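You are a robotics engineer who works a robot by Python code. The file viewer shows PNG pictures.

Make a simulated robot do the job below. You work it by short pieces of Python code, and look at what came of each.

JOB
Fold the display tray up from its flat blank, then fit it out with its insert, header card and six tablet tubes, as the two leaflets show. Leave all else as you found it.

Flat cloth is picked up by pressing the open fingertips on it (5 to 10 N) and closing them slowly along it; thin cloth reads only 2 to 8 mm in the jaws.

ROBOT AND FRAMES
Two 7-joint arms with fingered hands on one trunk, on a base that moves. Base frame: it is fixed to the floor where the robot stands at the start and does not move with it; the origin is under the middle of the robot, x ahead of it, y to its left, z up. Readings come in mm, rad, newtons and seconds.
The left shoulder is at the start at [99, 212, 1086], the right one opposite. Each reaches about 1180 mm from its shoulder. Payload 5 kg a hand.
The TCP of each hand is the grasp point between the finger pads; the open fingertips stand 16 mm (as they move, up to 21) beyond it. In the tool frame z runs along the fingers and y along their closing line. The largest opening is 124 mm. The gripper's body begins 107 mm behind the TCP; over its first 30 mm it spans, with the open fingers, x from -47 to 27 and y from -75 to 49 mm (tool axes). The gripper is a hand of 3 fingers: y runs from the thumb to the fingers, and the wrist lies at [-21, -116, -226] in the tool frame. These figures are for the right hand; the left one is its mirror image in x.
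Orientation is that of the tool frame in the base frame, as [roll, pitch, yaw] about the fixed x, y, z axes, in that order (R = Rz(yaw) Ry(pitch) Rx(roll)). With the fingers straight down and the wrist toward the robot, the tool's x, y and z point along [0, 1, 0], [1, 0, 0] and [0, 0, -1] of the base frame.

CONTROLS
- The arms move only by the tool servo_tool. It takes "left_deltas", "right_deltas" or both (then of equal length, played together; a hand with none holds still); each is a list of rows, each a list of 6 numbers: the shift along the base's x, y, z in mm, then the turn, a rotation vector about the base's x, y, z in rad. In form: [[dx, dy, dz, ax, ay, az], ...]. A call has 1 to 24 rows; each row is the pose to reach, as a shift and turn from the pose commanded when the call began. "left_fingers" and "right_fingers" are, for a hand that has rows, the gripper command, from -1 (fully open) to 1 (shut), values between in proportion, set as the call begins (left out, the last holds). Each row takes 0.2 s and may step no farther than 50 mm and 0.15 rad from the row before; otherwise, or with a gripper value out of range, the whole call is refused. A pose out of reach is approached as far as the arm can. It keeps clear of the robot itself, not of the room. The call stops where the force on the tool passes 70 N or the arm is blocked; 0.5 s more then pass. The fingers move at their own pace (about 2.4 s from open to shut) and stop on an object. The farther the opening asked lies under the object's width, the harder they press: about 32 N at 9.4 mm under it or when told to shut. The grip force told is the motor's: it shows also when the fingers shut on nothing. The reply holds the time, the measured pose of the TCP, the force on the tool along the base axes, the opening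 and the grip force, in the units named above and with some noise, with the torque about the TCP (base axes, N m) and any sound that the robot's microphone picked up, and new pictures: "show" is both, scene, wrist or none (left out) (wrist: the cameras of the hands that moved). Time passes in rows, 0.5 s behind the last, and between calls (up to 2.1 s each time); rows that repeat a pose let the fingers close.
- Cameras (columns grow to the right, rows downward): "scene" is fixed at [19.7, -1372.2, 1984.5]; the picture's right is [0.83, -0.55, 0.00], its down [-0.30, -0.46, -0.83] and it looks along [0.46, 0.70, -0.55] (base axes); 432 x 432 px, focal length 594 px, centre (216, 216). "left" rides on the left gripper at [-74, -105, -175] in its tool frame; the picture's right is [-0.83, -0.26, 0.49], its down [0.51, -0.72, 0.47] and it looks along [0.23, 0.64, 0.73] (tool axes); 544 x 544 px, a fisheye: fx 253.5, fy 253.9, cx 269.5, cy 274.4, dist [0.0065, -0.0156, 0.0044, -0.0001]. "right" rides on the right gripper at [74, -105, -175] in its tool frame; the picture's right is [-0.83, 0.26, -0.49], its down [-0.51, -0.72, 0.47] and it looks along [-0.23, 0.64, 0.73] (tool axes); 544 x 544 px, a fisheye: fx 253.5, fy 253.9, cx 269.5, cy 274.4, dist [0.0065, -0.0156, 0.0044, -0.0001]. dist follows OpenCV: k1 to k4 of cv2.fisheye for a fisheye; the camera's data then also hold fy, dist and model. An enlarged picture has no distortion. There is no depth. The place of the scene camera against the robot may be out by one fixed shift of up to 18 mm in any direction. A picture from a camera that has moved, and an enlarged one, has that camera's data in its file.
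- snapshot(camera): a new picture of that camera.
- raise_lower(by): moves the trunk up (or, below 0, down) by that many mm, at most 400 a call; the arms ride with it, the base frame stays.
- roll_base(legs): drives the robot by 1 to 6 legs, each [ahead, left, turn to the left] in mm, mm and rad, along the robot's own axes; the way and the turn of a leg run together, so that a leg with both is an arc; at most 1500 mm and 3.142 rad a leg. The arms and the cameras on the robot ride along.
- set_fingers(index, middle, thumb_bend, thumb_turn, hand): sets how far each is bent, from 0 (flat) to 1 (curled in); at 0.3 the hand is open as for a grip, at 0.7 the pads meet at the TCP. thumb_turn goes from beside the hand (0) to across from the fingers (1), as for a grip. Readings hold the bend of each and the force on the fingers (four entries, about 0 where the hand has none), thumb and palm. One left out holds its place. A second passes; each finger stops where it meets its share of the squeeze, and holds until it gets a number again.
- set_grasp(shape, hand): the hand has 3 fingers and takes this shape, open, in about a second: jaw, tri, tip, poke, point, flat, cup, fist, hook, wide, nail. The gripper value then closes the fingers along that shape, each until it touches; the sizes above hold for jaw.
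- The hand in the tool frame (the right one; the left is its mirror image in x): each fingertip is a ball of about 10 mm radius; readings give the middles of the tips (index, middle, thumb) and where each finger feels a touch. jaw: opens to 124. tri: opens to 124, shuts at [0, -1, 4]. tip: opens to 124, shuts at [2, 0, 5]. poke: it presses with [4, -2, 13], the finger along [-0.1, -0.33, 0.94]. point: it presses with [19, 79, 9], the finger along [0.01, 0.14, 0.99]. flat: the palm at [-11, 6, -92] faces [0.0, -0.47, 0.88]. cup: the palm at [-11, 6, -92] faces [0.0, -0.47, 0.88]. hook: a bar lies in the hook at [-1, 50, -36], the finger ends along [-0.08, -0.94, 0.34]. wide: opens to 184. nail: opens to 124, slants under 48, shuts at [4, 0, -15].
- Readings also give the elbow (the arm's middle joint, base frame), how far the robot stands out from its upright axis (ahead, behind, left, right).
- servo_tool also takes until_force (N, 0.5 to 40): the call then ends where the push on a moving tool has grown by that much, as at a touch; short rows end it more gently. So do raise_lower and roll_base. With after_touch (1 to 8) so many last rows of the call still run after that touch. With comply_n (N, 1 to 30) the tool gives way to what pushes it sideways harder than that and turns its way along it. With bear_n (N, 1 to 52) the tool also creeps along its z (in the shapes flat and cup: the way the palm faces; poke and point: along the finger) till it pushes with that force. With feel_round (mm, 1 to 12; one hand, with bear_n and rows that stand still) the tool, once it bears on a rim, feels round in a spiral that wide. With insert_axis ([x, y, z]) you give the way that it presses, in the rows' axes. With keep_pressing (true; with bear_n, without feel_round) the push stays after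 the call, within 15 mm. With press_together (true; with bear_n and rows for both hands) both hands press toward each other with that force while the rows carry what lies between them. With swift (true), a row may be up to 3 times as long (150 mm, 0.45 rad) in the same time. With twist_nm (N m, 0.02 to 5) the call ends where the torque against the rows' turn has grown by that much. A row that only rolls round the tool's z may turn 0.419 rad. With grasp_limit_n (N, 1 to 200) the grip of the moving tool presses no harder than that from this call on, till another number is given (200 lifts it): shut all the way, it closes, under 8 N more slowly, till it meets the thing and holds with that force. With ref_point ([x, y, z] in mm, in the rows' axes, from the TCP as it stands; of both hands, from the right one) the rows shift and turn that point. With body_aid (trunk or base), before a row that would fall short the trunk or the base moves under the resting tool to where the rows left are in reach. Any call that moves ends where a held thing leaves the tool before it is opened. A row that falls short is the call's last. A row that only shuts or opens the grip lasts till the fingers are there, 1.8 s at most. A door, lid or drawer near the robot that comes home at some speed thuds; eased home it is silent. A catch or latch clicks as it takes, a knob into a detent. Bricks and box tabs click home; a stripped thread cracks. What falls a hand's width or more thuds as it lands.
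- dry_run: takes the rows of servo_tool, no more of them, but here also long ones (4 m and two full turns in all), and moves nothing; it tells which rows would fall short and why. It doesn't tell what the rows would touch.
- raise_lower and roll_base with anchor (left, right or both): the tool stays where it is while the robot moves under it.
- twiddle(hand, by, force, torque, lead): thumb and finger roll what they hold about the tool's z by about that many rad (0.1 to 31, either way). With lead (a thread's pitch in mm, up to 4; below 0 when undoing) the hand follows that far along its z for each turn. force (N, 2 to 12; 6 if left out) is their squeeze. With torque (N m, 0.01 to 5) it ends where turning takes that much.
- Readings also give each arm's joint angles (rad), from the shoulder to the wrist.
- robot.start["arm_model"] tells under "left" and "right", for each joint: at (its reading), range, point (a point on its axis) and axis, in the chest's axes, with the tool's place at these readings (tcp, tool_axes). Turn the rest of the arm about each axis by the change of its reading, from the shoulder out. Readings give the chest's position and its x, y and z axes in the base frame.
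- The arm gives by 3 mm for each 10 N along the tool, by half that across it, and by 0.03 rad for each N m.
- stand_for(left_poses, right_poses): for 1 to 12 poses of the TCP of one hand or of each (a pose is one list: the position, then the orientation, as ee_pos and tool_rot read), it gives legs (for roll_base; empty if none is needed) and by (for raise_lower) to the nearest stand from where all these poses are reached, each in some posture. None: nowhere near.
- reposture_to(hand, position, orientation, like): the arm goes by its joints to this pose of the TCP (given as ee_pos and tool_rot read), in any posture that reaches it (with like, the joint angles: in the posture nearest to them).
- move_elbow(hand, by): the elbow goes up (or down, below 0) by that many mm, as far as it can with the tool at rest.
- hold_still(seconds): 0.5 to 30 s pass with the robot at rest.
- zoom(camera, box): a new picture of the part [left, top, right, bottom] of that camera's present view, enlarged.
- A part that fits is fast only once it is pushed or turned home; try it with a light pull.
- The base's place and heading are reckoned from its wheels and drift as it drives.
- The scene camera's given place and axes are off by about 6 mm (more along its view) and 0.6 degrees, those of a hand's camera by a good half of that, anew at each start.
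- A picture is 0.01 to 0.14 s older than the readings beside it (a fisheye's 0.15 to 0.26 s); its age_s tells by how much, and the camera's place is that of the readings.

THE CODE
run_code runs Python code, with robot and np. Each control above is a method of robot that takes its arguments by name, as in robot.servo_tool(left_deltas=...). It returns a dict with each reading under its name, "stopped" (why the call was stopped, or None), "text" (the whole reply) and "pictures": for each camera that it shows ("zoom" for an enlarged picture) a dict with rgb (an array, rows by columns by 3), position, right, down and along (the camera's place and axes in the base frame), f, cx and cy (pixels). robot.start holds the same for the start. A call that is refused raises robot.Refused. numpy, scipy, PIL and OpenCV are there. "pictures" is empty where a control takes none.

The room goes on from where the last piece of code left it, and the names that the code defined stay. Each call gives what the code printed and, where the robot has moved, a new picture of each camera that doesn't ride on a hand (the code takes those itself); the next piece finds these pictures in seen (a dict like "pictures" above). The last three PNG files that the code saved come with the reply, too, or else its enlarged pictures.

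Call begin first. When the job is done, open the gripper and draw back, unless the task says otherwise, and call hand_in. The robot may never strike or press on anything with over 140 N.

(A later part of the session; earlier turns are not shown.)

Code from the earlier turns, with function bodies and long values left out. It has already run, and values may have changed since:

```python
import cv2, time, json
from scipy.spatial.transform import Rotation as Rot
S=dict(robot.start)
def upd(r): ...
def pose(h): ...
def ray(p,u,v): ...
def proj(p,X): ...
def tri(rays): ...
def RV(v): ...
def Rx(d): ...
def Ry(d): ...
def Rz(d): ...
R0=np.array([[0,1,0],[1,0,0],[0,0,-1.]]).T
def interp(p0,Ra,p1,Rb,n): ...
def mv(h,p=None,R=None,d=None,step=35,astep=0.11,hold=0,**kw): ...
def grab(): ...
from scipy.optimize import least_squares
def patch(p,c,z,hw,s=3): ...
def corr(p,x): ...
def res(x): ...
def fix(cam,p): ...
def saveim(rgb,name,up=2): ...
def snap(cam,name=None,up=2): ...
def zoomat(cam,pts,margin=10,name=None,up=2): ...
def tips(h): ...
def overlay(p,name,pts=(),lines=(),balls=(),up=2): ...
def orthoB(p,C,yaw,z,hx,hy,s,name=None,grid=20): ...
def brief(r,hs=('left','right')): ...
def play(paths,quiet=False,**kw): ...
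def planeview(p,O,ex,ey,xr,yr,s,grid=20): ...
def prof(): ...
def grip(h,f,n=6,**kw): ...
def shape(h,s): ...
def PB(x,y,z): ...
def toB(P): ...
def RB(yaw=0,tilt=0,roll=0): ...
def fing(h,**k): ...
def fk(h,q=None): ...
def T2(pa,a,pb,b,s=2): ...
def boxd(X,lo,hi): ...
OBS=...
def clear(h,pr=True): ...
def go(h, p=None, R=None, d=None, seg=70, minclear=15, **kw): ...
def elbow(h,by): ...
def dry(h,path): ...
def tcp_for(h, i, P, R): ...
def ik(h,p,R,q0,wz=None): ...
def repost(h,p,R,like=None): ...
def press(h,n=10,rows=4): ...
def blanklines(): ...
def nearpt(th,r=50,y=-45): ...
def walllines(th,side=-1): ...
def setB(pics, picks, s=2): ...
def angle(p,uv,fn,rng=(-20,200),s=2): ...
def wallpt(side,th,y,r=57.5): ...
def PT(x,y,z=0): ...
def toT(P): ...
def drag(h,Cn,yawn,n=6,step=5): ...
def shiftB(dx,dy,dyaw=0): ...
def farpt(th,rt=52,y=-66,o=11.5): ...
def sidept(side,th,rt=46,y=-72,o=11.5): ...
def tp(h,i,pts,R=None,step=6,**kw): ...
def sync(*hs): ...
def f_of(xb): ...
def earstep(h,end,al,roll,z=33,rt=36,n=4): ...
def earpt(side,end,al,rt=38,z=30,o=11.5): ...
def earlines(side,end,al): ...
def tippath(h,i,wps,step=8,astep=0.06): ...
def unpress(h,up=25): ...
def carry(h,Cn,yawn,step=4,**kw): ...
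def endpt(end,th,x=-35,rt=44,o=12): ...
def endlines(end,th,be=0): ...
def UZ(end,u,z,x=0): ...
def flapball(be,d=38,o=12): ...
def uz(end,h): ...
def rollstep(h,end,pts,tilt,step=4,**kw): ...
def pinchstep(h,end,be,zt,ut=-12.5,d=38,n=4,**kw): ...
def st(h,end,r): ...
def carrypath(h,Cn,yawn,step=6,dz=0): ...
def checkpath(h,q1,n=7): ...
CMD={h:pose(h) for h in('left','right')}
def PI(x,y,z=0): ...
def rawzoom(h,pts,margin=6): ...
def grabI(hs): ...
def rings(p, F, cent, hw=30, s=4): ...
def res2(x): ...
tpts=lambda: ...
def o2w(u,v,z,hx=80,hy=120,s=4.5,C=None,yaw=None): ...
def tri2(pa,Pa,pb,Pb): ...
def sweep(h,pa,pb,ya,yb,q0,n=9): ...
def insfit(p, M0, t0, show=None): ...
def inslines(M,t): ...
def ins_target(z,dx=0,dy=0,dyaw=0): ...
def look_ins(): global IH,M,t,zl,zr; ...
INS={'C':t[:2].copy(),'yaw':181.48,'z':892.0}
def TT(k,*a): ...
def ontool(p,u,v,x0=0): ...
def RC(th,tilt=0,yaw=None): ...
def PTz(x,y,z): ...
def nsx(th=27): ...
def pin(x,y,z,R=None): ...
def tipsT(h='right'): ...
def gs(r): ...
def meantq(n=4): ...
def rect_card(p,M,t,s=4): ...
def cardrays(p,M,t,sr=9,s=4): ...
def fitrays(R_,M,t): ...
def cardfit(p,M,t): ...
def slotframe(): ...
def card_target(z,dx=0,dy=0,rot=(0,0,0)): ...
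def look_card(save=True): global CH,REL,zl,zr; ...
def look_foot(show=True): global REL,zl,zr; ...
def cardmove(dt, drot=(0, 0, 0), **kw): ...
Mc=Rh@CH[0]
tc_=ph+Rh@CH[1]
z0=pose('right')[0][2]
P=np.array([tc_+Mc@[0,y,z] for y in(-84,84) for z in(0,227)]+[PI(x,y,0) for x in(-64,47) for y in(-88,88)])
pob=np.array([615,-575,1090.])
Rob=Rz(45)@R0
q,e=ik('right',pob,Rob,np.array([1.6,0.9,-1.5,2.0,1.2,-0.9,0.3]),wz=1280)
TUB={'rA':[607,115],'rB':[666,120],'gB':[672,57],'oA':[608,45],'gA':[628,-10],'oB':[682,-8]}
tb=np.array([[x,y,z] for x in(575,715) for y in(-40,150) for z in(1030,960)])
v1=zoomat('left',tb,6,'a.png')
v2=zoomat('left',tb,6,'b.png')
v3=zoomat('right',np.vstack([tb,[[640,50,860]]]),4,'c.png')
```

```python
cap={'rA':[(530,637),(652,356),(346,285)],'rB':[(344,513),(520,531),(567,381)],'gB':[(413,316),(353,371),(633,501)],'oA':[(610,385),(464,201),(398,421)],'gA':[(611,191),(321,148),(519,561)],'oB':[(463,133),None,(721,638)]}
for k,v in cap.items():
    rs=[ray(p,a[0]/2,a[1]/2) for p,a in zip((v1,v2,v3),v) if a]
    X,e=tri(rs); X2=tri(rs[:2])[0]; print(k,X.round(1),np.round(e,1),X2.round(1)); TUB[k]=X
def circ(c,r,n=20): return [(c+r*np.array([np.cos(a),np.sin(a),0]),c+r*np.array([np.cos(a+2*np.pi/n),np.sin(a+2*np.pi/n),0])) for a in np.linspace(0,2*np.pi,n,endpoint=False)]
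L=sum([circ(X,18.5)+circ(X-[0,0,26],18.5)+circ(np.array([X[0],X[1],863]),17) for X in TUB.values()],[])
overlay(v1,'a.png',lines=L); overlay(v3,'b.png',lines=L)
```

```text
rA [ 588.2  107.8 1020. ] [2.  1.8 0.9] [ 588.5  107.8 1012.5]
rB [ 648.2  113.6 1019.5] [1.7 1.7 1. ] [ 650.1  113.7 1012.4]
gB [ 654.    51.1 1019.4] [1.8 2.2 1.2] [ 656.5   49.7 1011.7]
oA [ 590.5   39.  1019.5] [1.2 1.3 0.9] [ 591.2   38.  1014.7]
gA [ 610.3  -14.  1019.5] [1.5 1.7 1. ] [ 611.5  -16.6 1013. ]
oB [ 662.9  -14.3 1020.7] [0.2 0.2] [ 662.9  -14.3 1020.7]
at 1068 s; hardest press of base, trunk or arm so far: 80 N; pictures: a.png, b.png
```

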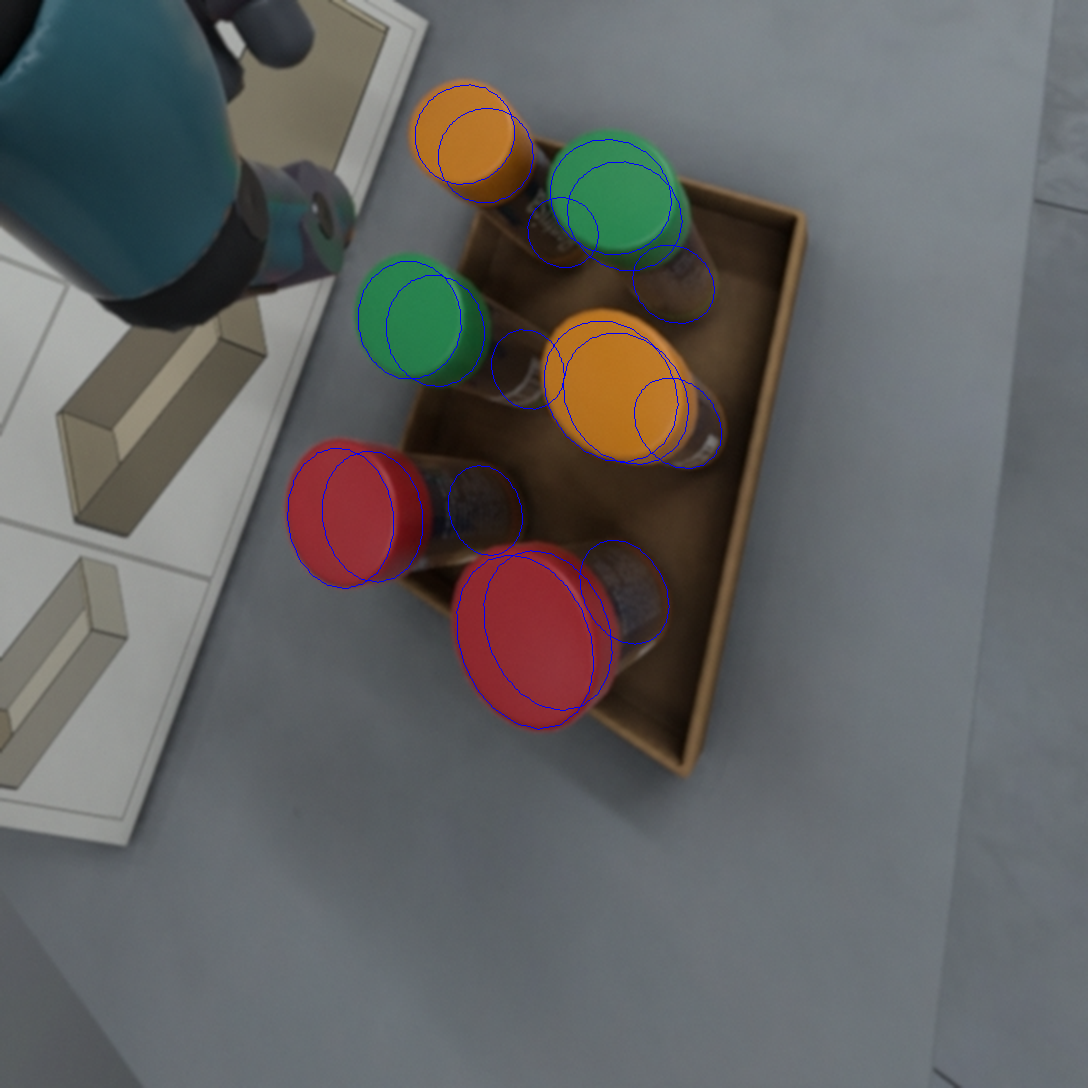

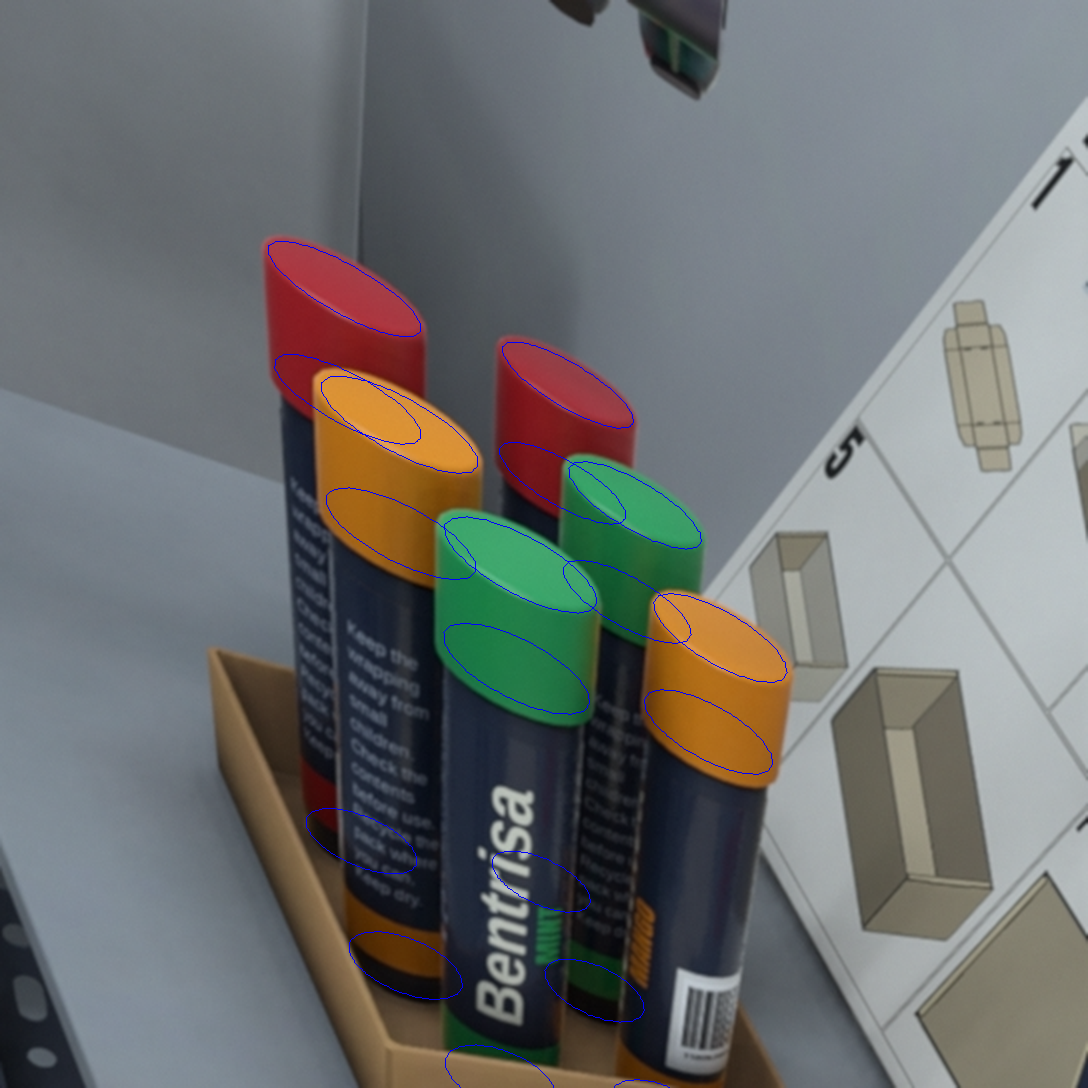

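```python
TUB={'rA':np.array([588.5,108,1020.]),'rB':np.array([648.6,113.7,1020.]),'gB':np.array([654.5,50.8,1020.]),'oA':np.array([590.7,38.8,1020.]),'gA':np.array([610.6,-14.6,1020.]),'oB':np.array([663,-14.3,1020.])}
def setobs():
    for k in list(OBS):
        if k.startswith('tube'): del OBS[k]
    for k,X in TUB.items(): OBS['tube'+k]=([X[0]-21,X[1]-21,860],[X[0]+21,X[1]+21,1022])
setobs()
TILT=8
def RT(yaw): return Rz(yaw)@Rx(-TILT)@R0 if False else Rz(yaw+90)@Ry(-TILT)@Rz(-90)@R0
GP=np.array([2.5,0,4.])   # tool point on the tube's axis
def clr(k,yaw,left):
    R=Rz(yaw)@R0; m=99
    for b in ([-9,35,0],[16,35,0],[0,-37,0]):
        c=TUB[k]+R@(np.array(b)-[2.5,0,0])
        for j in left:
            if j!=k: m=min(m,np.linalg.norm((c-TUB[j])[:2])-29.8)
    return m
left=list(TUB)
for k in ['rA','rB','oA','oB','gA','gB']:
    print(k,[(y,round(clr(k,y,left))) for y in range(-150,-10,15)]); left.remove(k)
sync('left'); r=grip('left',0.14,n=4,grasp_limit_n=16); print(S['left_fingertips'])
def tubepose(k,yaw,depth=12,up=0):
    R=RT(yaw); return TUB[k]+[0,0,-depth+up]-R@GP,R
r=go('left',*tubepose('rA',-120,up=60),seg=50)
r=mv('left',*tubepose('rA',-120,up=28),step=12,hold=1)
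def peek(k):
    X=TUB[k]; t_=tips('left'); z=zoomat('left',np.vstack([t_,X+[30,0,0],X-[30,0,0],X+[0,30,0],X-[0,30,0]]),15)
    overlay(z,'a.png',lines=circ(X,19.7),pts=[X]); z=zoomat('right',np.vstack([t_,X-[0,0,40]]),12); overlay(z,'b.png',lines=circ(X,19.7),pts=[X],balls=t_)
    print((t_-X).round(1))
peek('rA')
```

```text
rA [(-150, 3), (-135, 9), (-120, 3), (-105, 2), (-90, 6), (-75, 3), (-60, 4), (-45, 3), (-30, -4), (-15, -7)]
rB [(-150, 15), (-135, 6), (-120, -1), (-105, -4), (-90, -1), (-75, -3), (-60, -3), (-45, 2), (-30, 10), (-15, 20)]
oA [(-150, 4), (-135, 10), (-120, 1), (-105, -7), (-90, -10), (-75, -7), (-60, -9), (-45, -9), (-30, -3), (-15, -2)]
oB [(-150, -12), (-135, -4), (-120, 5), (-105, 3), (-90, -1), (-75, 0), (-60, 7), (-45, 5), (-30, -4), (-15, -12)]
gA [(-150, 17), (-135, 12), (-120, 13), (-105, 17), (-90, 25), (-75, 34), (-60, 43), (-45, 51), (-30, 42), (-15, 32)]
gB [(-150, 99), (-135, 99), (-120, 99), (-105, 99), (-90, 99), (-75, 99), (-60, 99), (-45, 99), (-30, 99), (-15, 99)]
L p [ 641.5   38.6 1138.8] F [ 0.3 -0.7 -1.2] w 53.9 ff [0.0, 0.0, 0.0, 0.0, 0.0, 0.1] err [ 0.   0.1 -0.1] 0.0
  > left_mean force: [0.02, 0.03, 0.24]
  > right_mean force: [-0.06, -0.17, 0.16]
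[[-8.1, 37.4, 4.9], [15.5, 35.9, 5.0], [-0.2, -36.6, 3.6]]
L p [ 583.6  110.2 1070.7] F [-0.7  0.4 -0.2] w 53.9 ff [0.0, 0.0, 0.1, 0.1, 0.0, 0.0] err [-2.3  0.7 -0.9] 0.2
left clear tuberB 179 elbow [208.3, 339.0, 1323.6] q [ 1.79  1.28 -1.56  1.64  2.2  -1.51 -1.82]
L p [ 584.1  110.1 1039.3] F [ 0.1 -0.2  0. ] w 53.9 ff [0.0, 0.1, 0.0, 0.0, 0.1, 0.0] err [-1.8  0.6 -0.3] 0.3
[[-29.5 -26.5  13.3]
 [ -8.5 -37.   16.4]
 [ 14.2  33.6  15.8]]
at 1074 s; hardest press of base, trunk or arm so far: 80 N; pictures: scene, a.png, b.png
```

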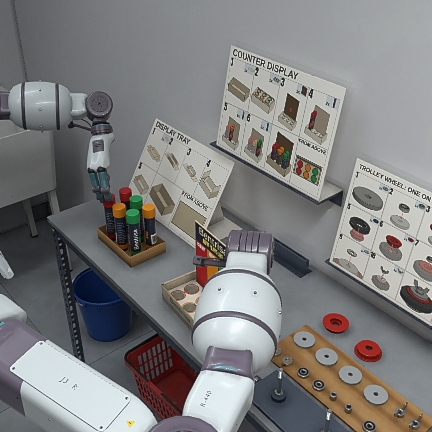

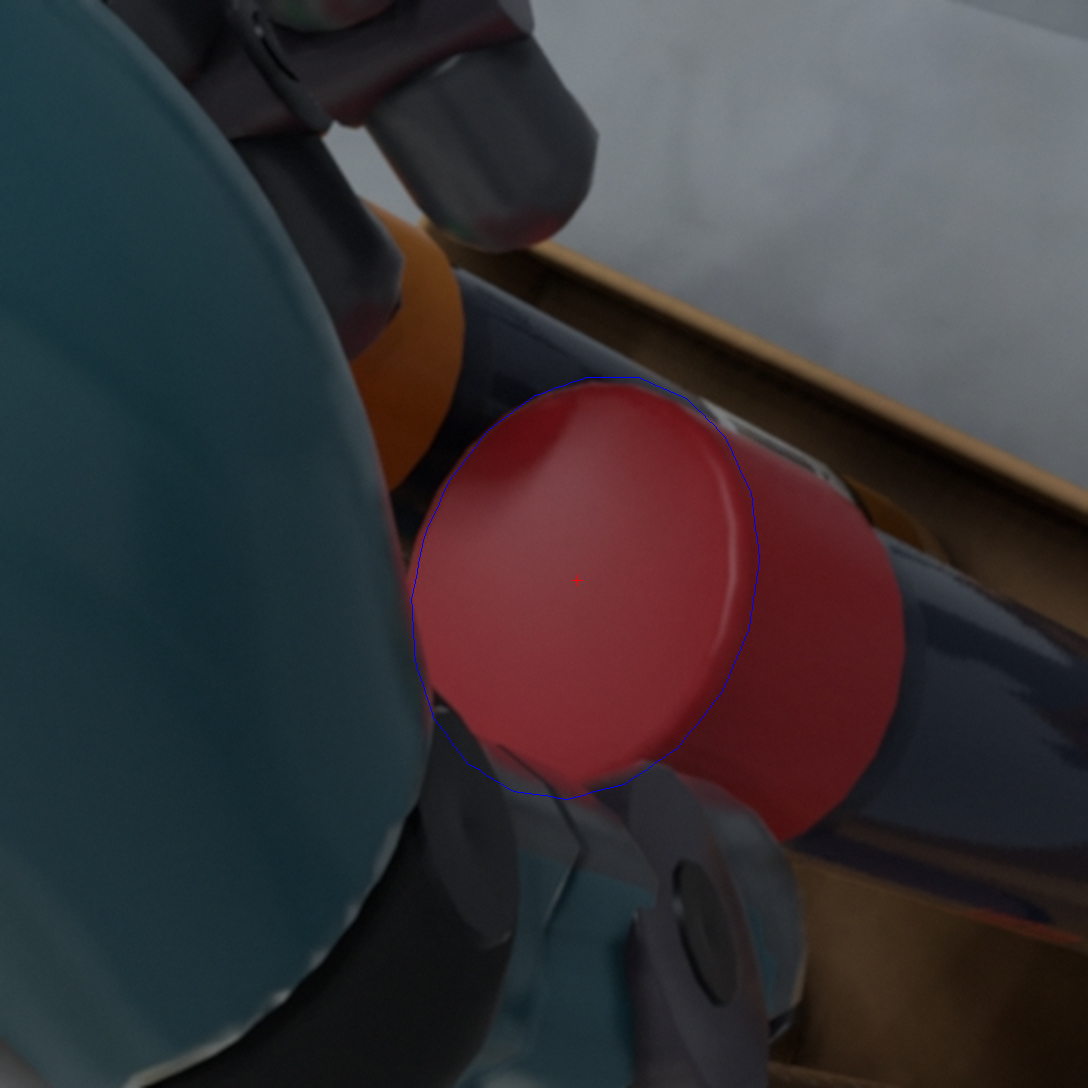

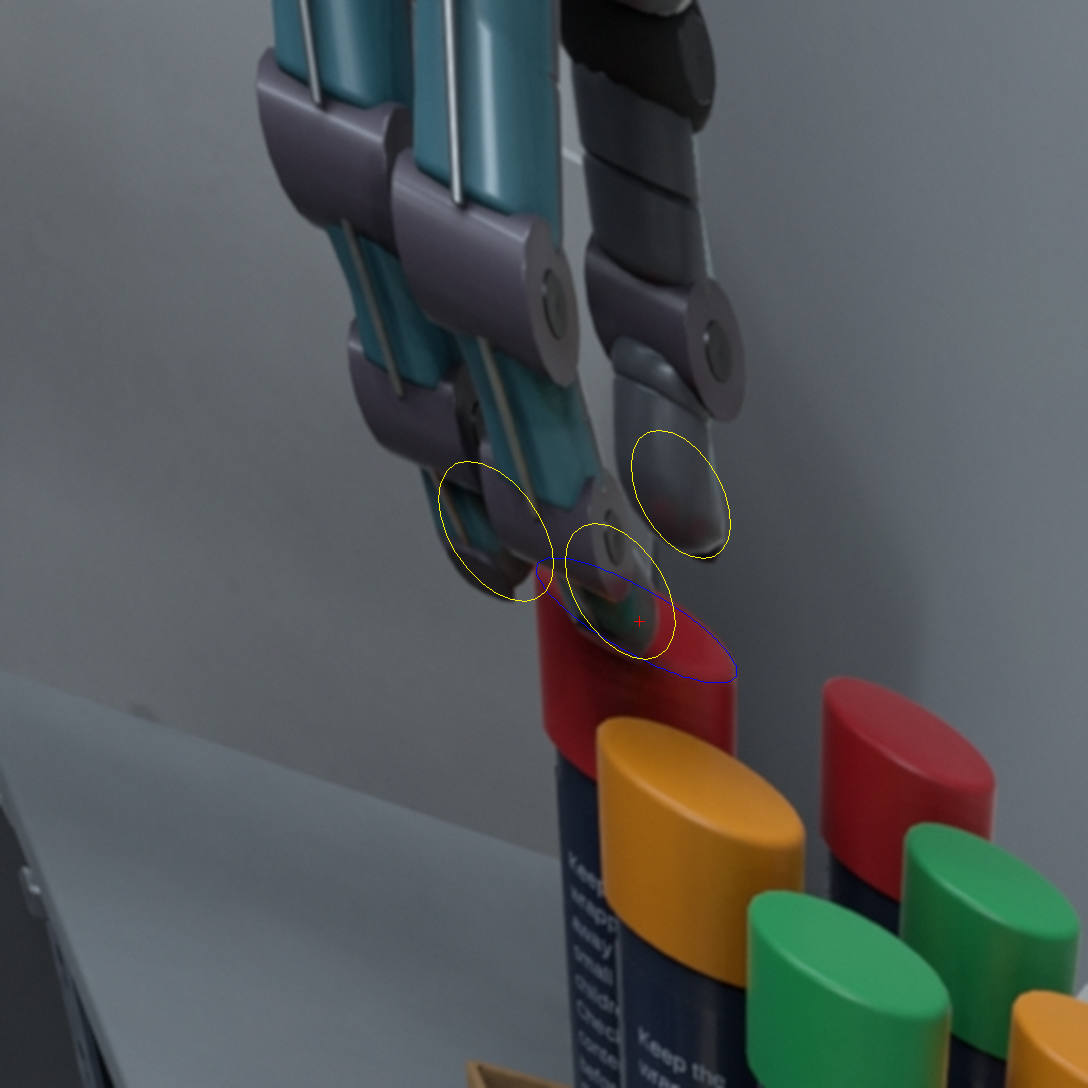

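```python
GP=np.array([3.6,1.4,4.])
def trim(h,p,R,tol=0.9,n=2):
    for i in range(n):
        e=p-pose(h)[0]
        if np.linalg.norm(e)<tol: break
        mv(h,CMD[h][0]+np.clip(e,-3,3)*0.9,R,hold=1,quiet=True)
    print('trim',(pose(h)[0]-p).round(1))
def pick(k,yaw,f=0.18):
    p,R=tubepose(k,yaw,up=28)
    mv('left',p,R,step=15,astep=0.08,hold=1,f=f,quiet=True); trim('left',p,R)
    p,R=tubepose(k,yaw)
    r=mv('left',CMD['left'][0]-[0,0,28],step=5,until_force=2.5); print((tips('left')-TUB[k]).round(1),S['left_finger forces'])
    if r['stopped']: raise RuntimeError('touch on the way down')
    trim('left',p,R,tol=1.3,n=1)
    r=grip('left',1,n=6,grasp_limit_n=14); print(S['left_fingertips'],S['left_finger forces'])
    return r
r=pick('rA',-133)
r=mv('left',d=[0,0,15],step=4,hold=2); print(S['left_fingertips'],S['left_finger forces'])
zoomat('right',np.array([TUB['rA']+[0,0,60],TUB['rA']-[0,0,160],TUB['oB']]),8,'b.png'); zoomat('left',np.vstack([tips('left'),TUB['rA']-[0,0,160]]),25,'a.png');
```

```text
trim [-0.5 -0.   0.6]
L p [ 587.2  112.3 1013. ] F [-0.6  0.5  0.3] w 51.8 ff [0.0, 0.0, 0.0, 0.0, 0.0, 0.0] err [-1.1  0.8  1.4] 0.4
[[-30.8 -16.6 -12.8]
 [-12.8 -32.3  -9.5]
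 [ 23.8  30.5 -10.1]] [0.0, 0.0, 0.0, 0.0, 0.0, 0.0]
trim [-1.6  0.5 -0.3]
L p [ 584.9  112.2 1011. ] F [ 0.3  0.  -0.2] w 30.7 ff [4.5, 3.4, 0.0, 0.0, 8.0, 0.1] err [-2.7  1.1  0.8] 0.4
  > left_mean force: [-0.25, 0.02, 0.13]
  > left_touch: [[-5.0, 14.2, 5.0], [13.8, 17.2, 4.8], [2.4, -20.6, 4.4]]
  > right_mean force: [-0.17, 0.0, 0.06]
[[-9.5, 20.2, 3.5], [15.8, 25.3, 5.6], [0.8, -28.6, 2.9]] [4.5, 3.4, 0.0, 0.0, 8.0, 0.1]
L p [ 586.9  112.  1026.3] F [-0.4  0.7 -0.7] w 28.0 ff [7.6, 5.5, 0.1, 0.0, 11.3, 0.0] err [-0.7  0.9  1.1] 0.4
  > left_mean force: [0.33, 0.18, -0.95]
  > left_touch: [[-4.6, 13.3, 4.8], [12.1, 17.9, 5.4], [1.9, -20.5, 4.4]]
  > right_mean force: [-0.13, 0.04, -0.38]
[[-8.9, 19.7, 4.4], [15.1, 24.5, 5.7], [0.4, -27.2, 4.5]] [7.6, 5.5, 0.1, 0.0, 11.3, 0.0]
at 1082 s; hardest press of base, trunk or arm so far: 80 N; pictures: scene, b.png, a.png
```

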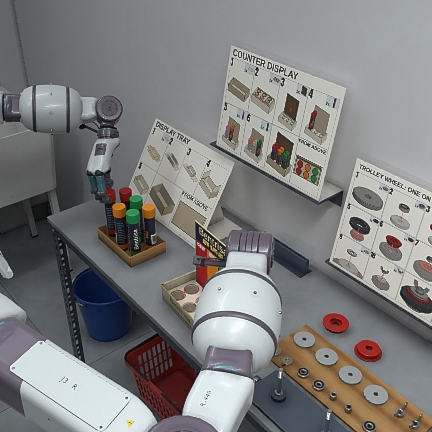

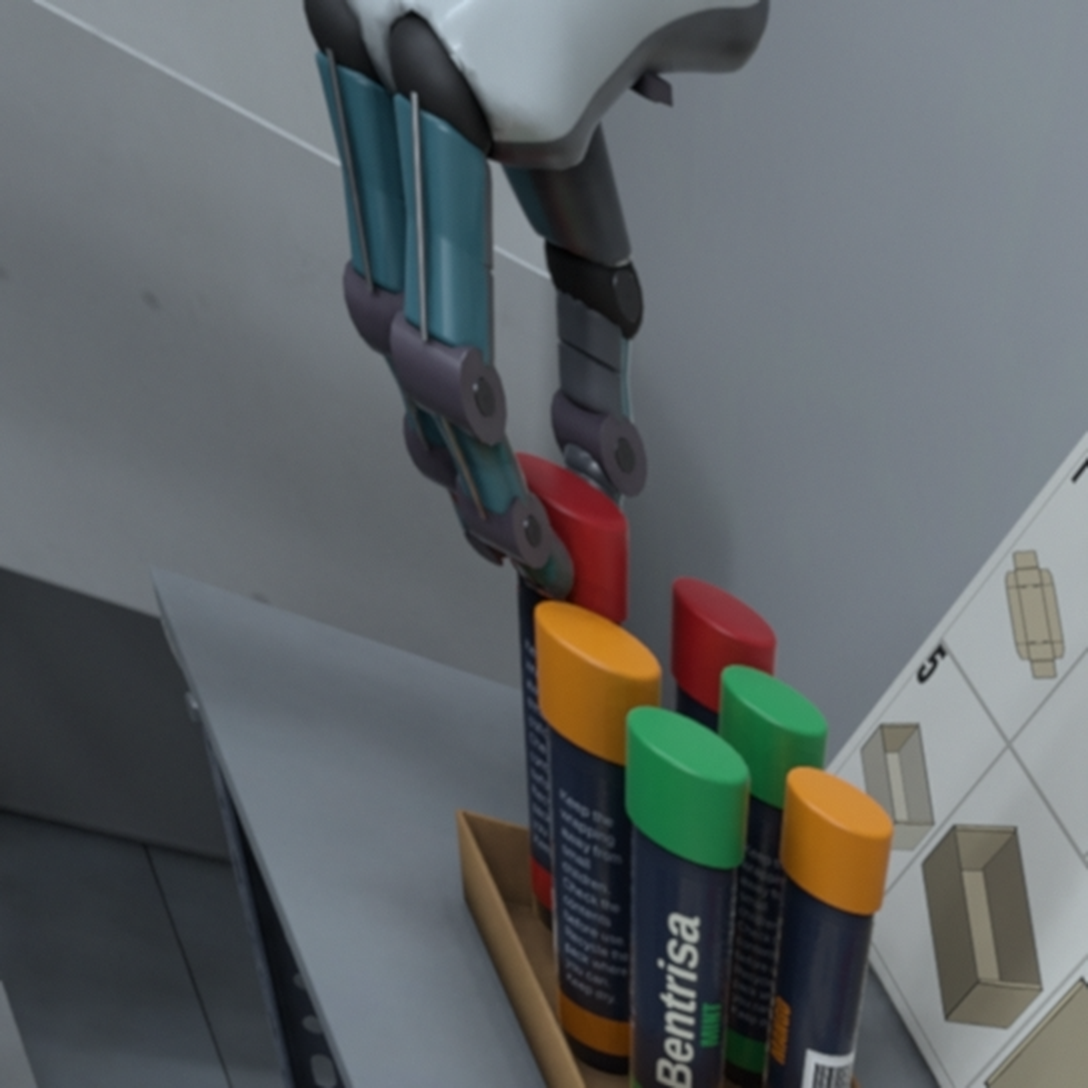

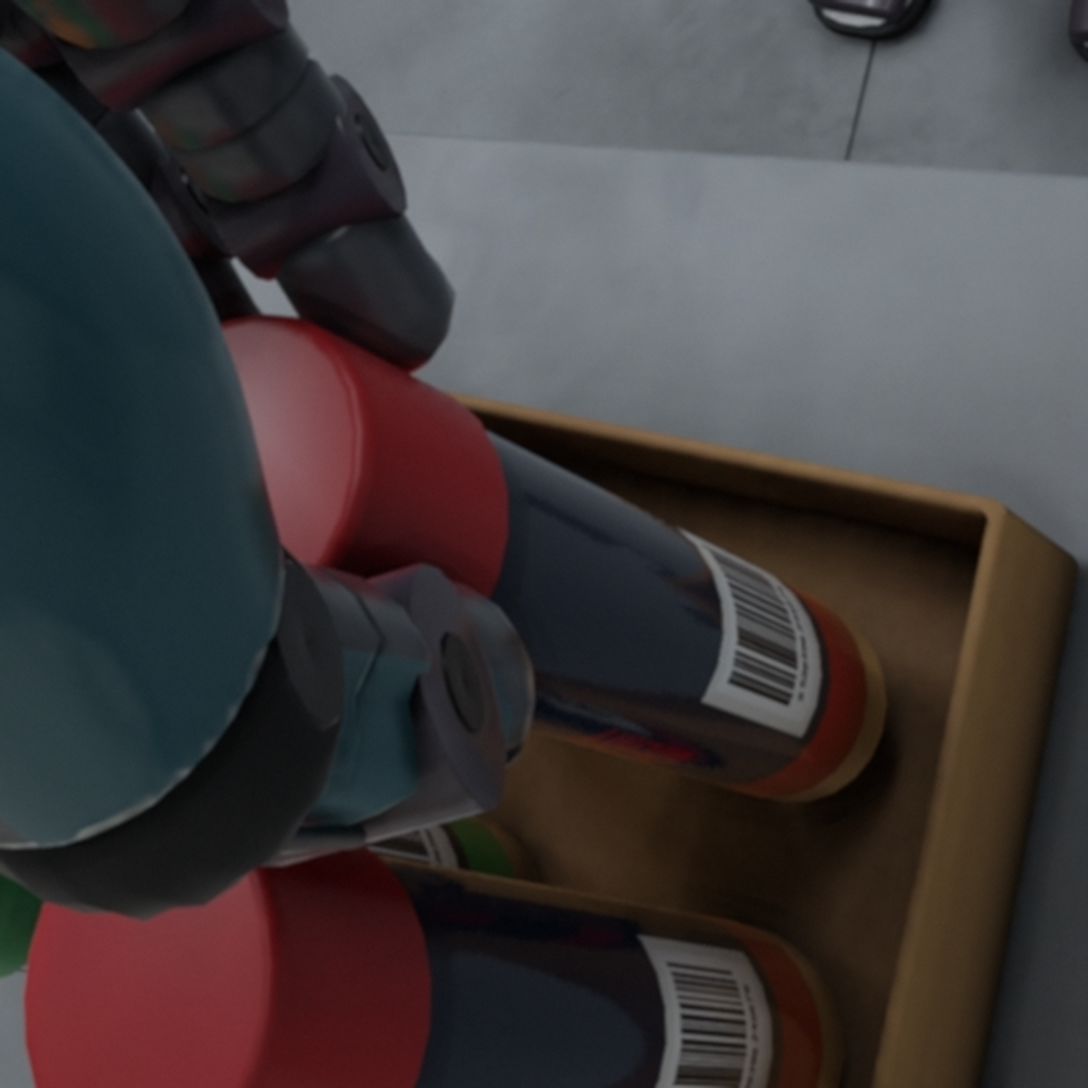

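```python
def HOLE(row,col): return PI(-22.5 if row=='back' else 22.5,{'r':-60,'o':0,'g':60}[col],0)
TLEN=157.
def inhand0():
    # tube bottom and axis in the tool frame, from the pick
    R=RT(0); a=R.T@np.array([0,0,1.]); return GP-a*(TLEN-12),a
def tube_now():
    p,R=pose('left'); return p+R@TH[0],R@TH[1]
def tube_target(Pb,yaw):
    R=RT(yaw); a=R@TH[1]; ax=np.cross(a,[0,0,1.]); R=RV(ax/max(np.linalg.norm(ax),1e-9)*np.arcsin(np.linalg.norm(ax)))@R
    return Pb-R@TH[0],R
TH=inhand0()
def carry(H,yaw=-112,lift=None):
    mv('left',[*CMD['left'][0][:2],1075],step=12,quiet=True)
    go('left',[*CMD['left'][0][:2],1192],seg=60)
    p,R=tube_target(H+[0,0,152],yaw)
    go('left',p+[-25,0,0],R,seg=70,step=30)
    p,R=tube_target(H+[0,0,35],yaw)
    mv('left',[p[0],p[1],CMD['left'][0][2]-10],R,step=15,quiet=True)
    return p,R
del TUB['rA']; setobs()
H=HOLE('back','r'); print(H)
p,R=carry(H); r=mv('left',p,R,step=15,until_force=3,hold=1); clear('left')
def tlines(b,a,r=17.2):
    e1=np.cross(a,[0,1,0]); e1/=np.linalg.norm(e1); e2=np.cross(a,e1); L=[]
    for c,rr in((b,r),(b+a*(TLEN-28),19.7)):
        q=[c+rr*(np.cos(t)*e1+np.sin(t)*e2) for t in np.linspace(0,2*np.pi,25)]; L+=list(zip(q[:-1],q[1:]))
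    return L
b,a=tube_now()
P=np.array([b+a*160]+[PI(x,y,0) for x in(-50,47) for y in(-88,88)])
zl=zoomat('left',P,4); zr=zoomat('right',P,4); overlay(zl,'a.png',lines=tlines(b,a)); overlay(zr,'b.png',lines=tlines(b,a))
```

```text
[ 652.35 -277.58  892.  ]
L p [ 584.6  111.  1193.2] F [ 0.2  0.3 -1. ] w 28.6 ff [7.8, 6.1, 0.0, 0.1, 12.3, 0.0] err [-3.  -0.1  1.2] 0.4
  > left_touch: [[-3.6, 14.0, 5.4], [13.3, 16.8, 4.0], [1.7, -20.3, 4.4]]
left clear shelf 262 elbow [239.0, 327.0, 1350.6] q [ 1.92  1.21 -1.48  1.57  2.26 -1.82 -1.86]
L p [ 622.9 -273.9 1193.3] F [-0.2 -1.3 -0.5] w 29.0 ff [6.1, 6.3, 0.0, 0.0, 11.9, 0.0] err [-1.2  0.8  0.8] 0.3
  > left_touch: [[-6.0, 13.3, 4.8], [13.7, 18.2, 3.6], [1.9, -19.7, 3.9]]
left clear shelf 208 elbow [404.8, 197.7, 1379.3] q [ 1.98  0.77 -1.55  1.8   2.14 -1.18 -1.04]
L p [ 647.5 -272.9 1077.3] F [ 0.1  0.1 -1.3] w 29.0 ff [6.2, 6.5, 0.1, 0.0, 11.8, 0.0] err [-1.6  1.8  1.8] 0.1
  > left_touch: [[-5.2, 14.0, 5.0], [13.5, 17.3, 3.6], [1.5, -19.8, 3.4]]
left clear card 108 elbow [411.9, 190.4, 1327.0] q [ 1.84  0.75 -1.61  1.74  2.05 -1.07 -1.14]
at 1099 s; hardest press of base, trunk or arm so far: 80 N; pictures: scene, a.png, b.png
```

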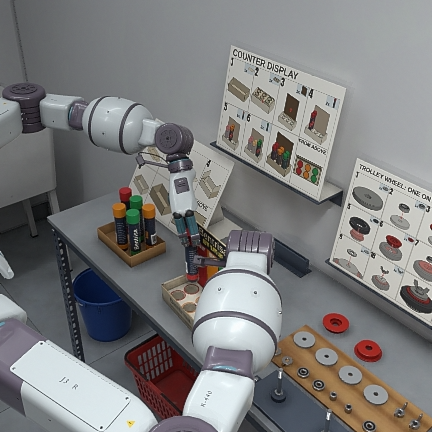

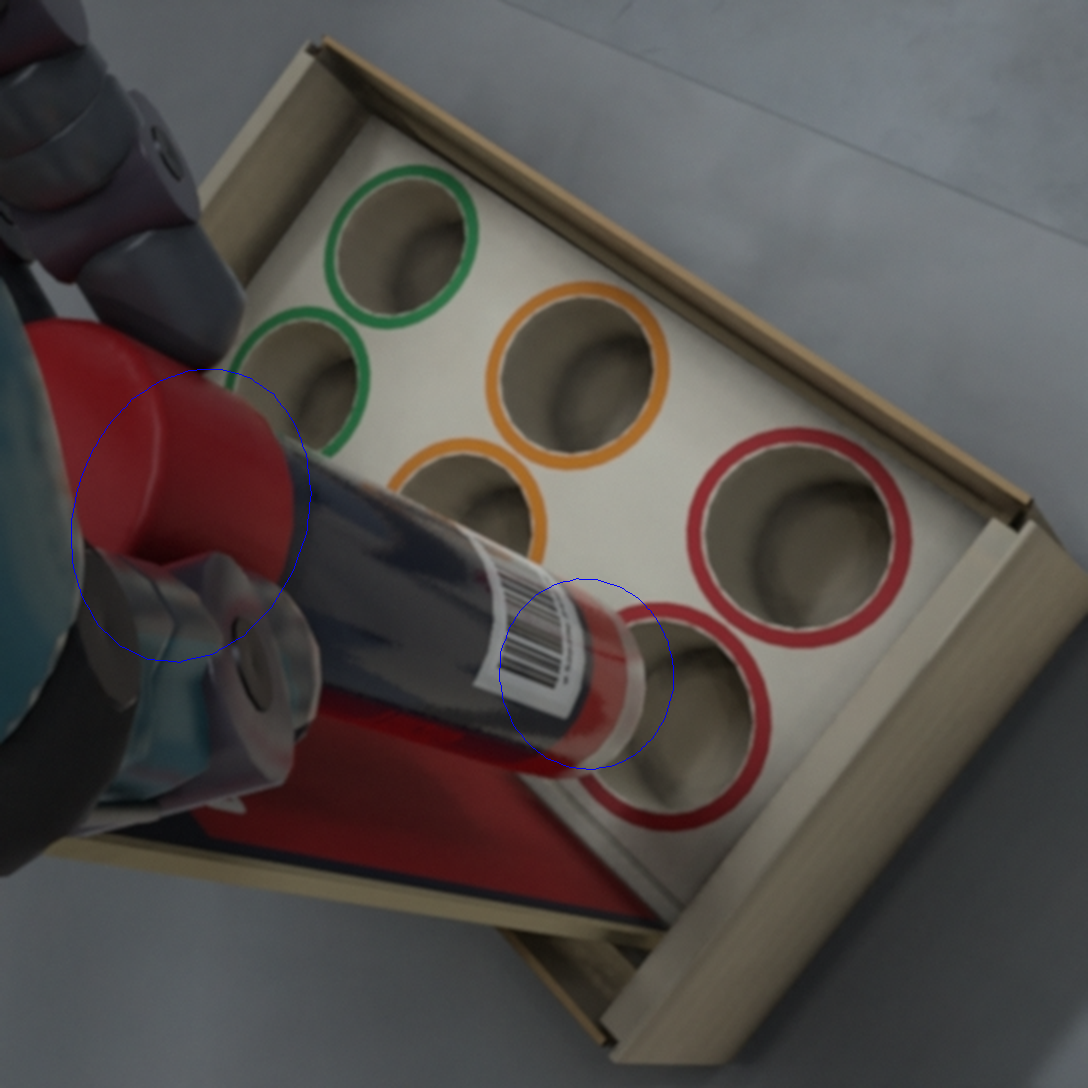

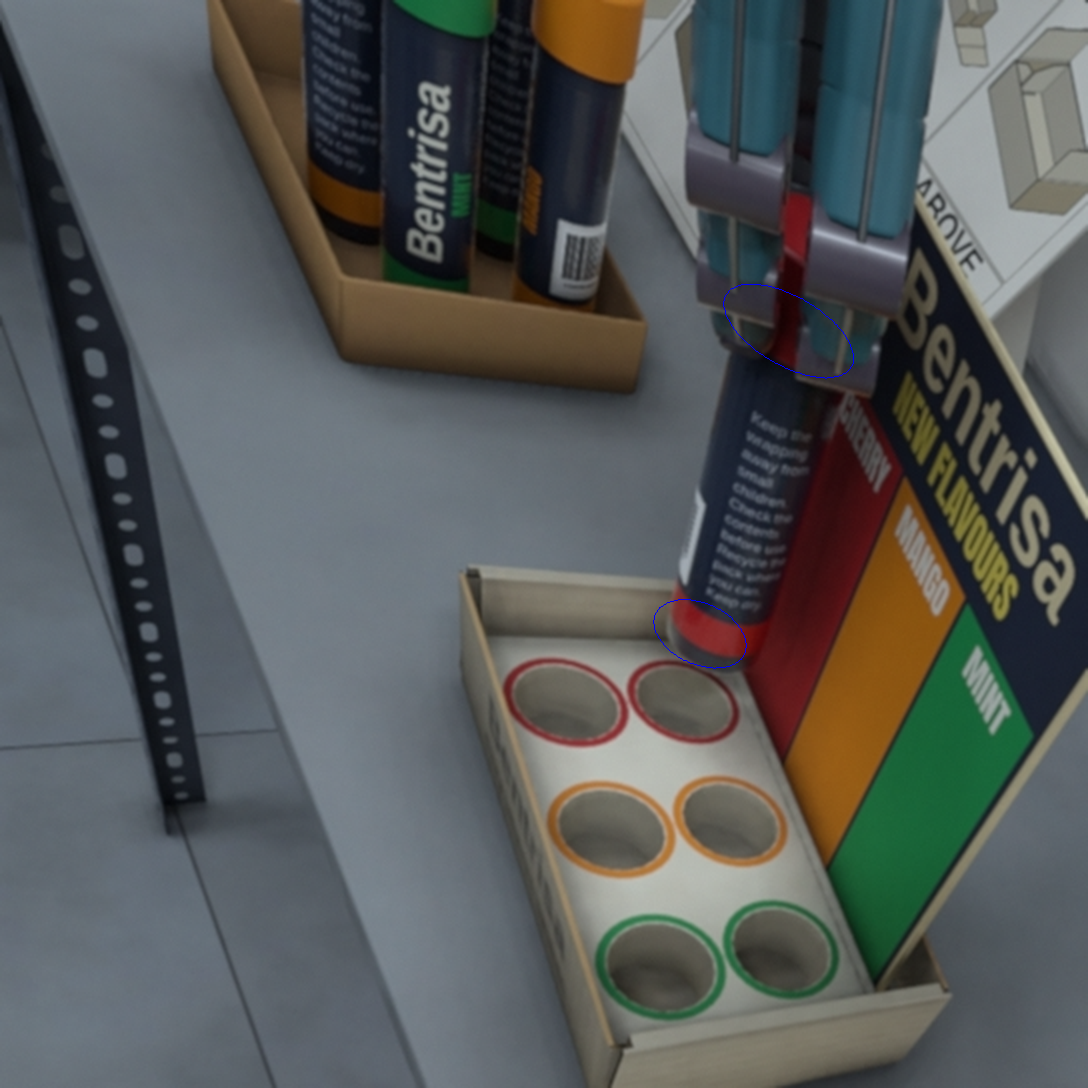

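```python
P=np.array([b+a*45]+[PI(x,y,0) for x in(-46,47) for y in(-84,24)])
zl=zoomat('left',P,2,'a.png'); zr=zoomat('right',P,2,'b.png')
```

```text
at 1099 s; hardest press of base, trunk or arm so far: 80 N; pictures: a.png, b.png
```

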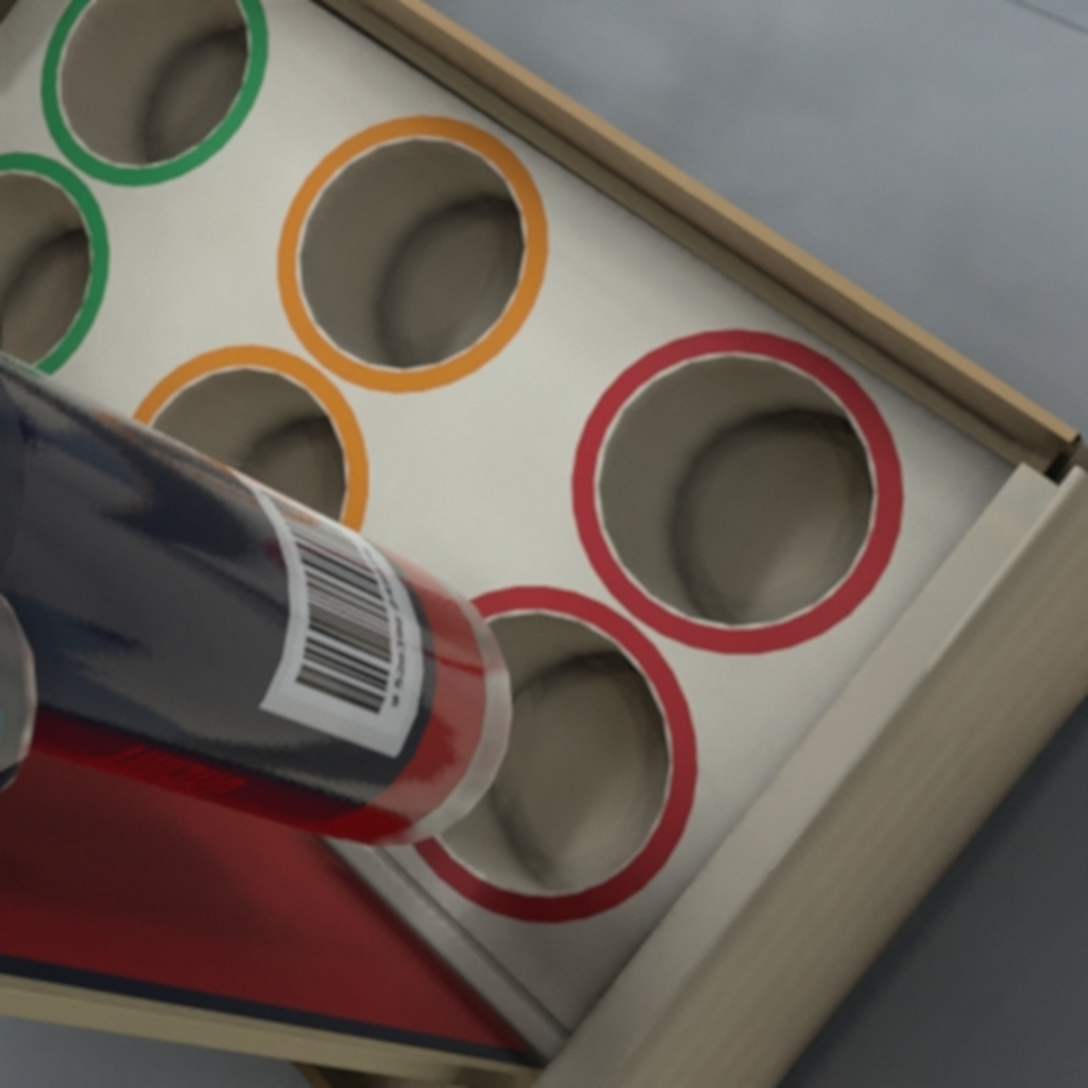

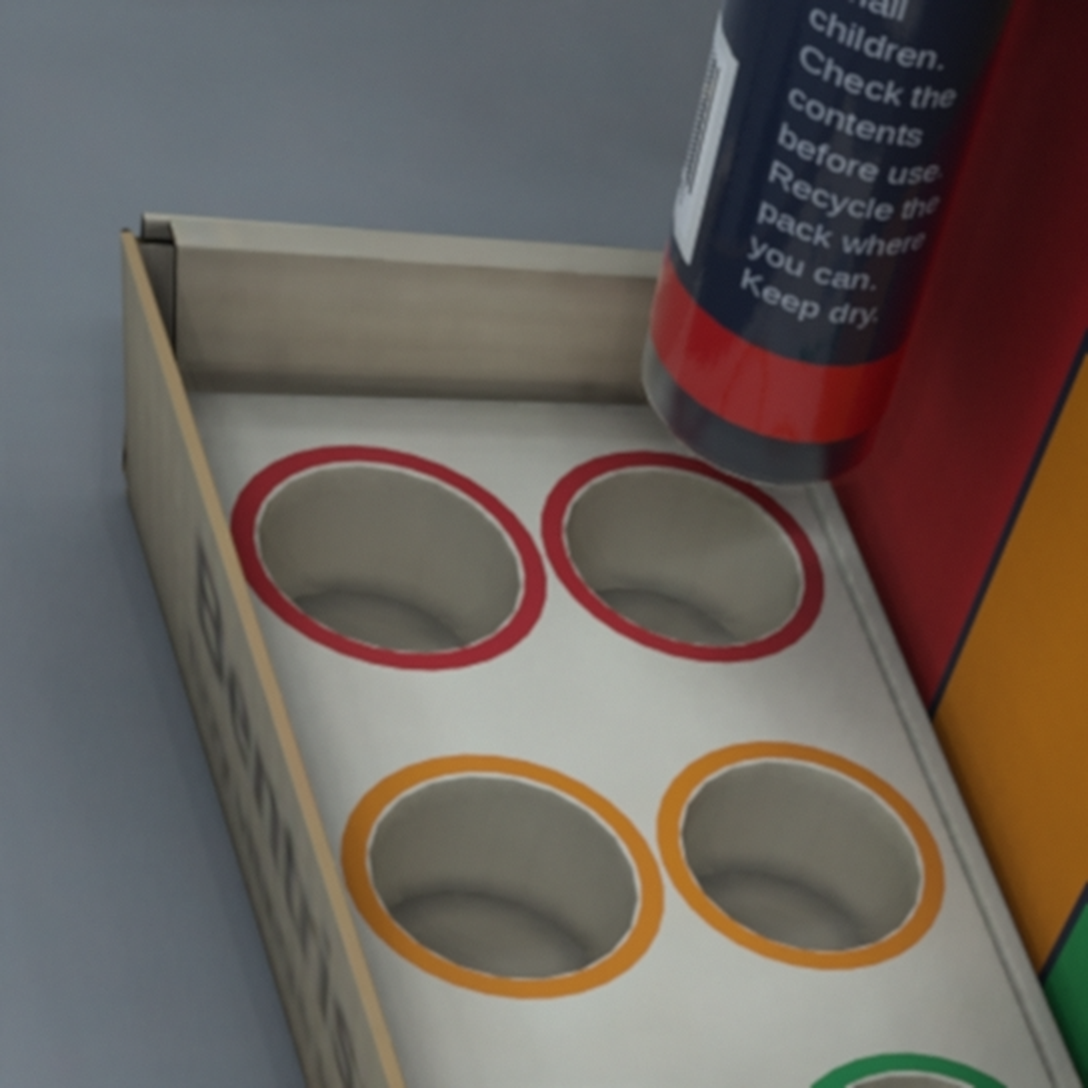

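```python
def ringfit(p,avoid=(),free=True,pr=True):
    # insert pose in this view, leaving out pixels near given tubes (b,a)
    M,t=Rz(INS['yaw']),PI(0,0,0); o=np.array(p['position'],float)
    cent=[(x,y) for x in(-22.5,22.5) for y in(-60,0,60)]
    for th in (6,4,2.6,2.3,2.3):
        UV=[];CC=[]
        for cx,cy in cent:
            g=np.arange(-27,27,1/3); X,Y=np.meshgrid(g,g,indexing='ij')
            P=np.stack([X.ravel()+cx,Y.ravel()+cy,np.zeros(X.size)],1)@M.T+t
            uv=proj(p,P).reshape(X.shape+(2,)).astype(np.float32)
            im=cv2.remap(np.asarray(p['rgb']).astype(np.uint8),uv[...,0]-0.5,uv[...,1]-0.5,cv2.INTER_LINEAR).astype(float)
            r_,g_,b_=im[...,0],im[...,1],im[...,2]; sat=(im.max(2)-im.min(2))/(im.max(2)+1)
            hue={-60:(r_>1.7*g_),0:(r_>1.2*g_)&(g_>1.3*b_),60:(g_>1.35*r_)}[cy]
            m=(sat>0.42)&(im.max(2)>40)&hue&(np.abs(np.hypot(X,Y)-20.3)<th)
            Pm=P.reshape(X.shape+(3,))[m][::3]
            for b0,a0 in avoid:
                d=Pm-o; d/=np.linalg.norm(d,axis=1)[:,None]; k=np.ones(len(Pm),bool)
                for s in np.arange(5,158,8):
                    k&=np.linalg.norm(np.cross(b0+a0*s-o,d),axis=1)>22
                Pm=Pm[k]
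            UV.append(Pm); CC.append(np.tile([cx,cy],(len(Pm),1)))
        Pm=np.vstack(UV); CC=np.vstack(CC); d=Pm-o
        def f(v):
            M1=RV(v[3:6])@M; t1=t+v[:3]; n=M1[:,2]; s=((t1-o)@n)/(d@n); L=(o+d*s[:,None]-t1)@M1
            return np.concatenate([(np.linalg.norm(L[:,:2]-CC,axis=1)-20.35)/s,n[:2]*1200,[(t1[2]-892)*2]])
        so=least_squares(f,np.zeros(6)); M=RV(so.x[3:6])@M; t=t+so.x[:3]
    if pr: print('n',[len(u) for u in UV],'t',t.round(1),'rpy',Rot.from_matrix(M).as_euler('xyz',degrees=True).round(2))
    return M,t
def inI(p,MT):
    # the picture with its camera moved into the nominal insert frame
    M,t=MT; M0,t0=Rz(INS['yaw']),PI(0,0,0); Q_=M0@M.T; q=dict(p)
    q['position']=t0+Q_@(np.array(p['position'])-t)
    for k in('right','down','along'): q[k]=Q_@np.array(p[k])
    return q
def tubefit(items,b,a,r=None):
    # items: (pic,kind,pts); kind foot / side / cap (lower edge of the cap)
    def res(v):
        b1=b+v[:3]; a1=a+[v[3],v[4],0]; a1/=np.linalg.norm(a1); rr=v[5] if r is None else r; e=[]
        for p,kind,pts in items:
            for u,w in pts:
                o,d=ray(p,u/2,w/2)
                if kind=='side': n=np.cross(d,a1); e.append(abs((b1-o)@n)/np.linalg.norm(n)-rr)
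                else:
                    c=b1+a1*{'foot':0,'cap':TLEN-28,'band':6,'band2':18}[kind]; X=o+d*((c-o)@a1)/(d@a1); e.append(np.linalg.norm(X-c)-(19.7 if kind=='cap' else rr))
        return np.array(e+[v[3]*3,v[4]*3,(v[5]-17)*0.01])
    so=least_squares(res,[0,0,0,0,0,17],loss='soft_l1',f_scale=0.4); v=so.x; a1=a+[v[3],v[4],0]
    print('r',v[5].round(2),'res',so.fun[:-3].round(1)); return b+v[:3],a1/np.linalg.norm(a1)
def footp(p): return [(b,a)]
MTl=ringfit(zl,[(b+[4,-3,0],a)]); MTr=ringfit(zr,[(b+[4,-3,0],a)]); ql=inI(zl,MTl); qr=inI(zr,MTr)
zw=zoomat('left',np.array([b+a*165]+[PI(x,y,0) for x in(-50,47) for y in(-88,88)]),4,'a.png'); qw=inI(zw,ringfit(zw,[(b,a)]))
items=[(ql,'foot',[(470,601),(495,640),(509,685),(510,720),(498,770),(470,810),(440,833),(405,845)]),(qr,'foot',[(643,380),(655,412),(690,445),(740,475),(790,484),(835,477),(862,458)]),
 (ql,'side',[(240,474),(400,557),(30,752),(300,827)]),(qr,'side',[(722,20),(660,270)])]
b1,a1=tubefit(items,b,a); print(b1-H,a1)
overlay(ql,'b.png',lines=tlines(b1,a1,17)); overlay(qr,'c.png',lines=tlines(b1,a1,17)); overlay(qw,'a.png',lines=tlines(b1,a1,17))
```

```text
n [722, 461, 363, 1122, 1222, 661] t [ 632.1 -335.   891.8] rpy [  -0.07    0.02 -178.22]
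n [872, 1235, 224, 1081, 1216, 0] t [ 631.  -337.7  891.5] rpy [   0.05    0.04 -178.41]
n [615, 365, 384, 1039, 1207, 780] t [ 632.1 -335.1  891.8] rpy [  -0.08    0.02 -178.22]
r 17.4 res [-0.2 -0.4 -0.3 -0.3 -0.1 -0.   0.1  0.2  0.1  0.4 -0.1  0.5  0.1 -0.4 -0.8  0.2 -0.1  0.2  0.2 -0.1  0.6]
[ 2.7  -3.59 40.28] [-0.01  0.03  1.  ]
at 1099 s; hardest press of base, trunk or arm so far: 80 N; pictures: b.png, c.png, a.png
```

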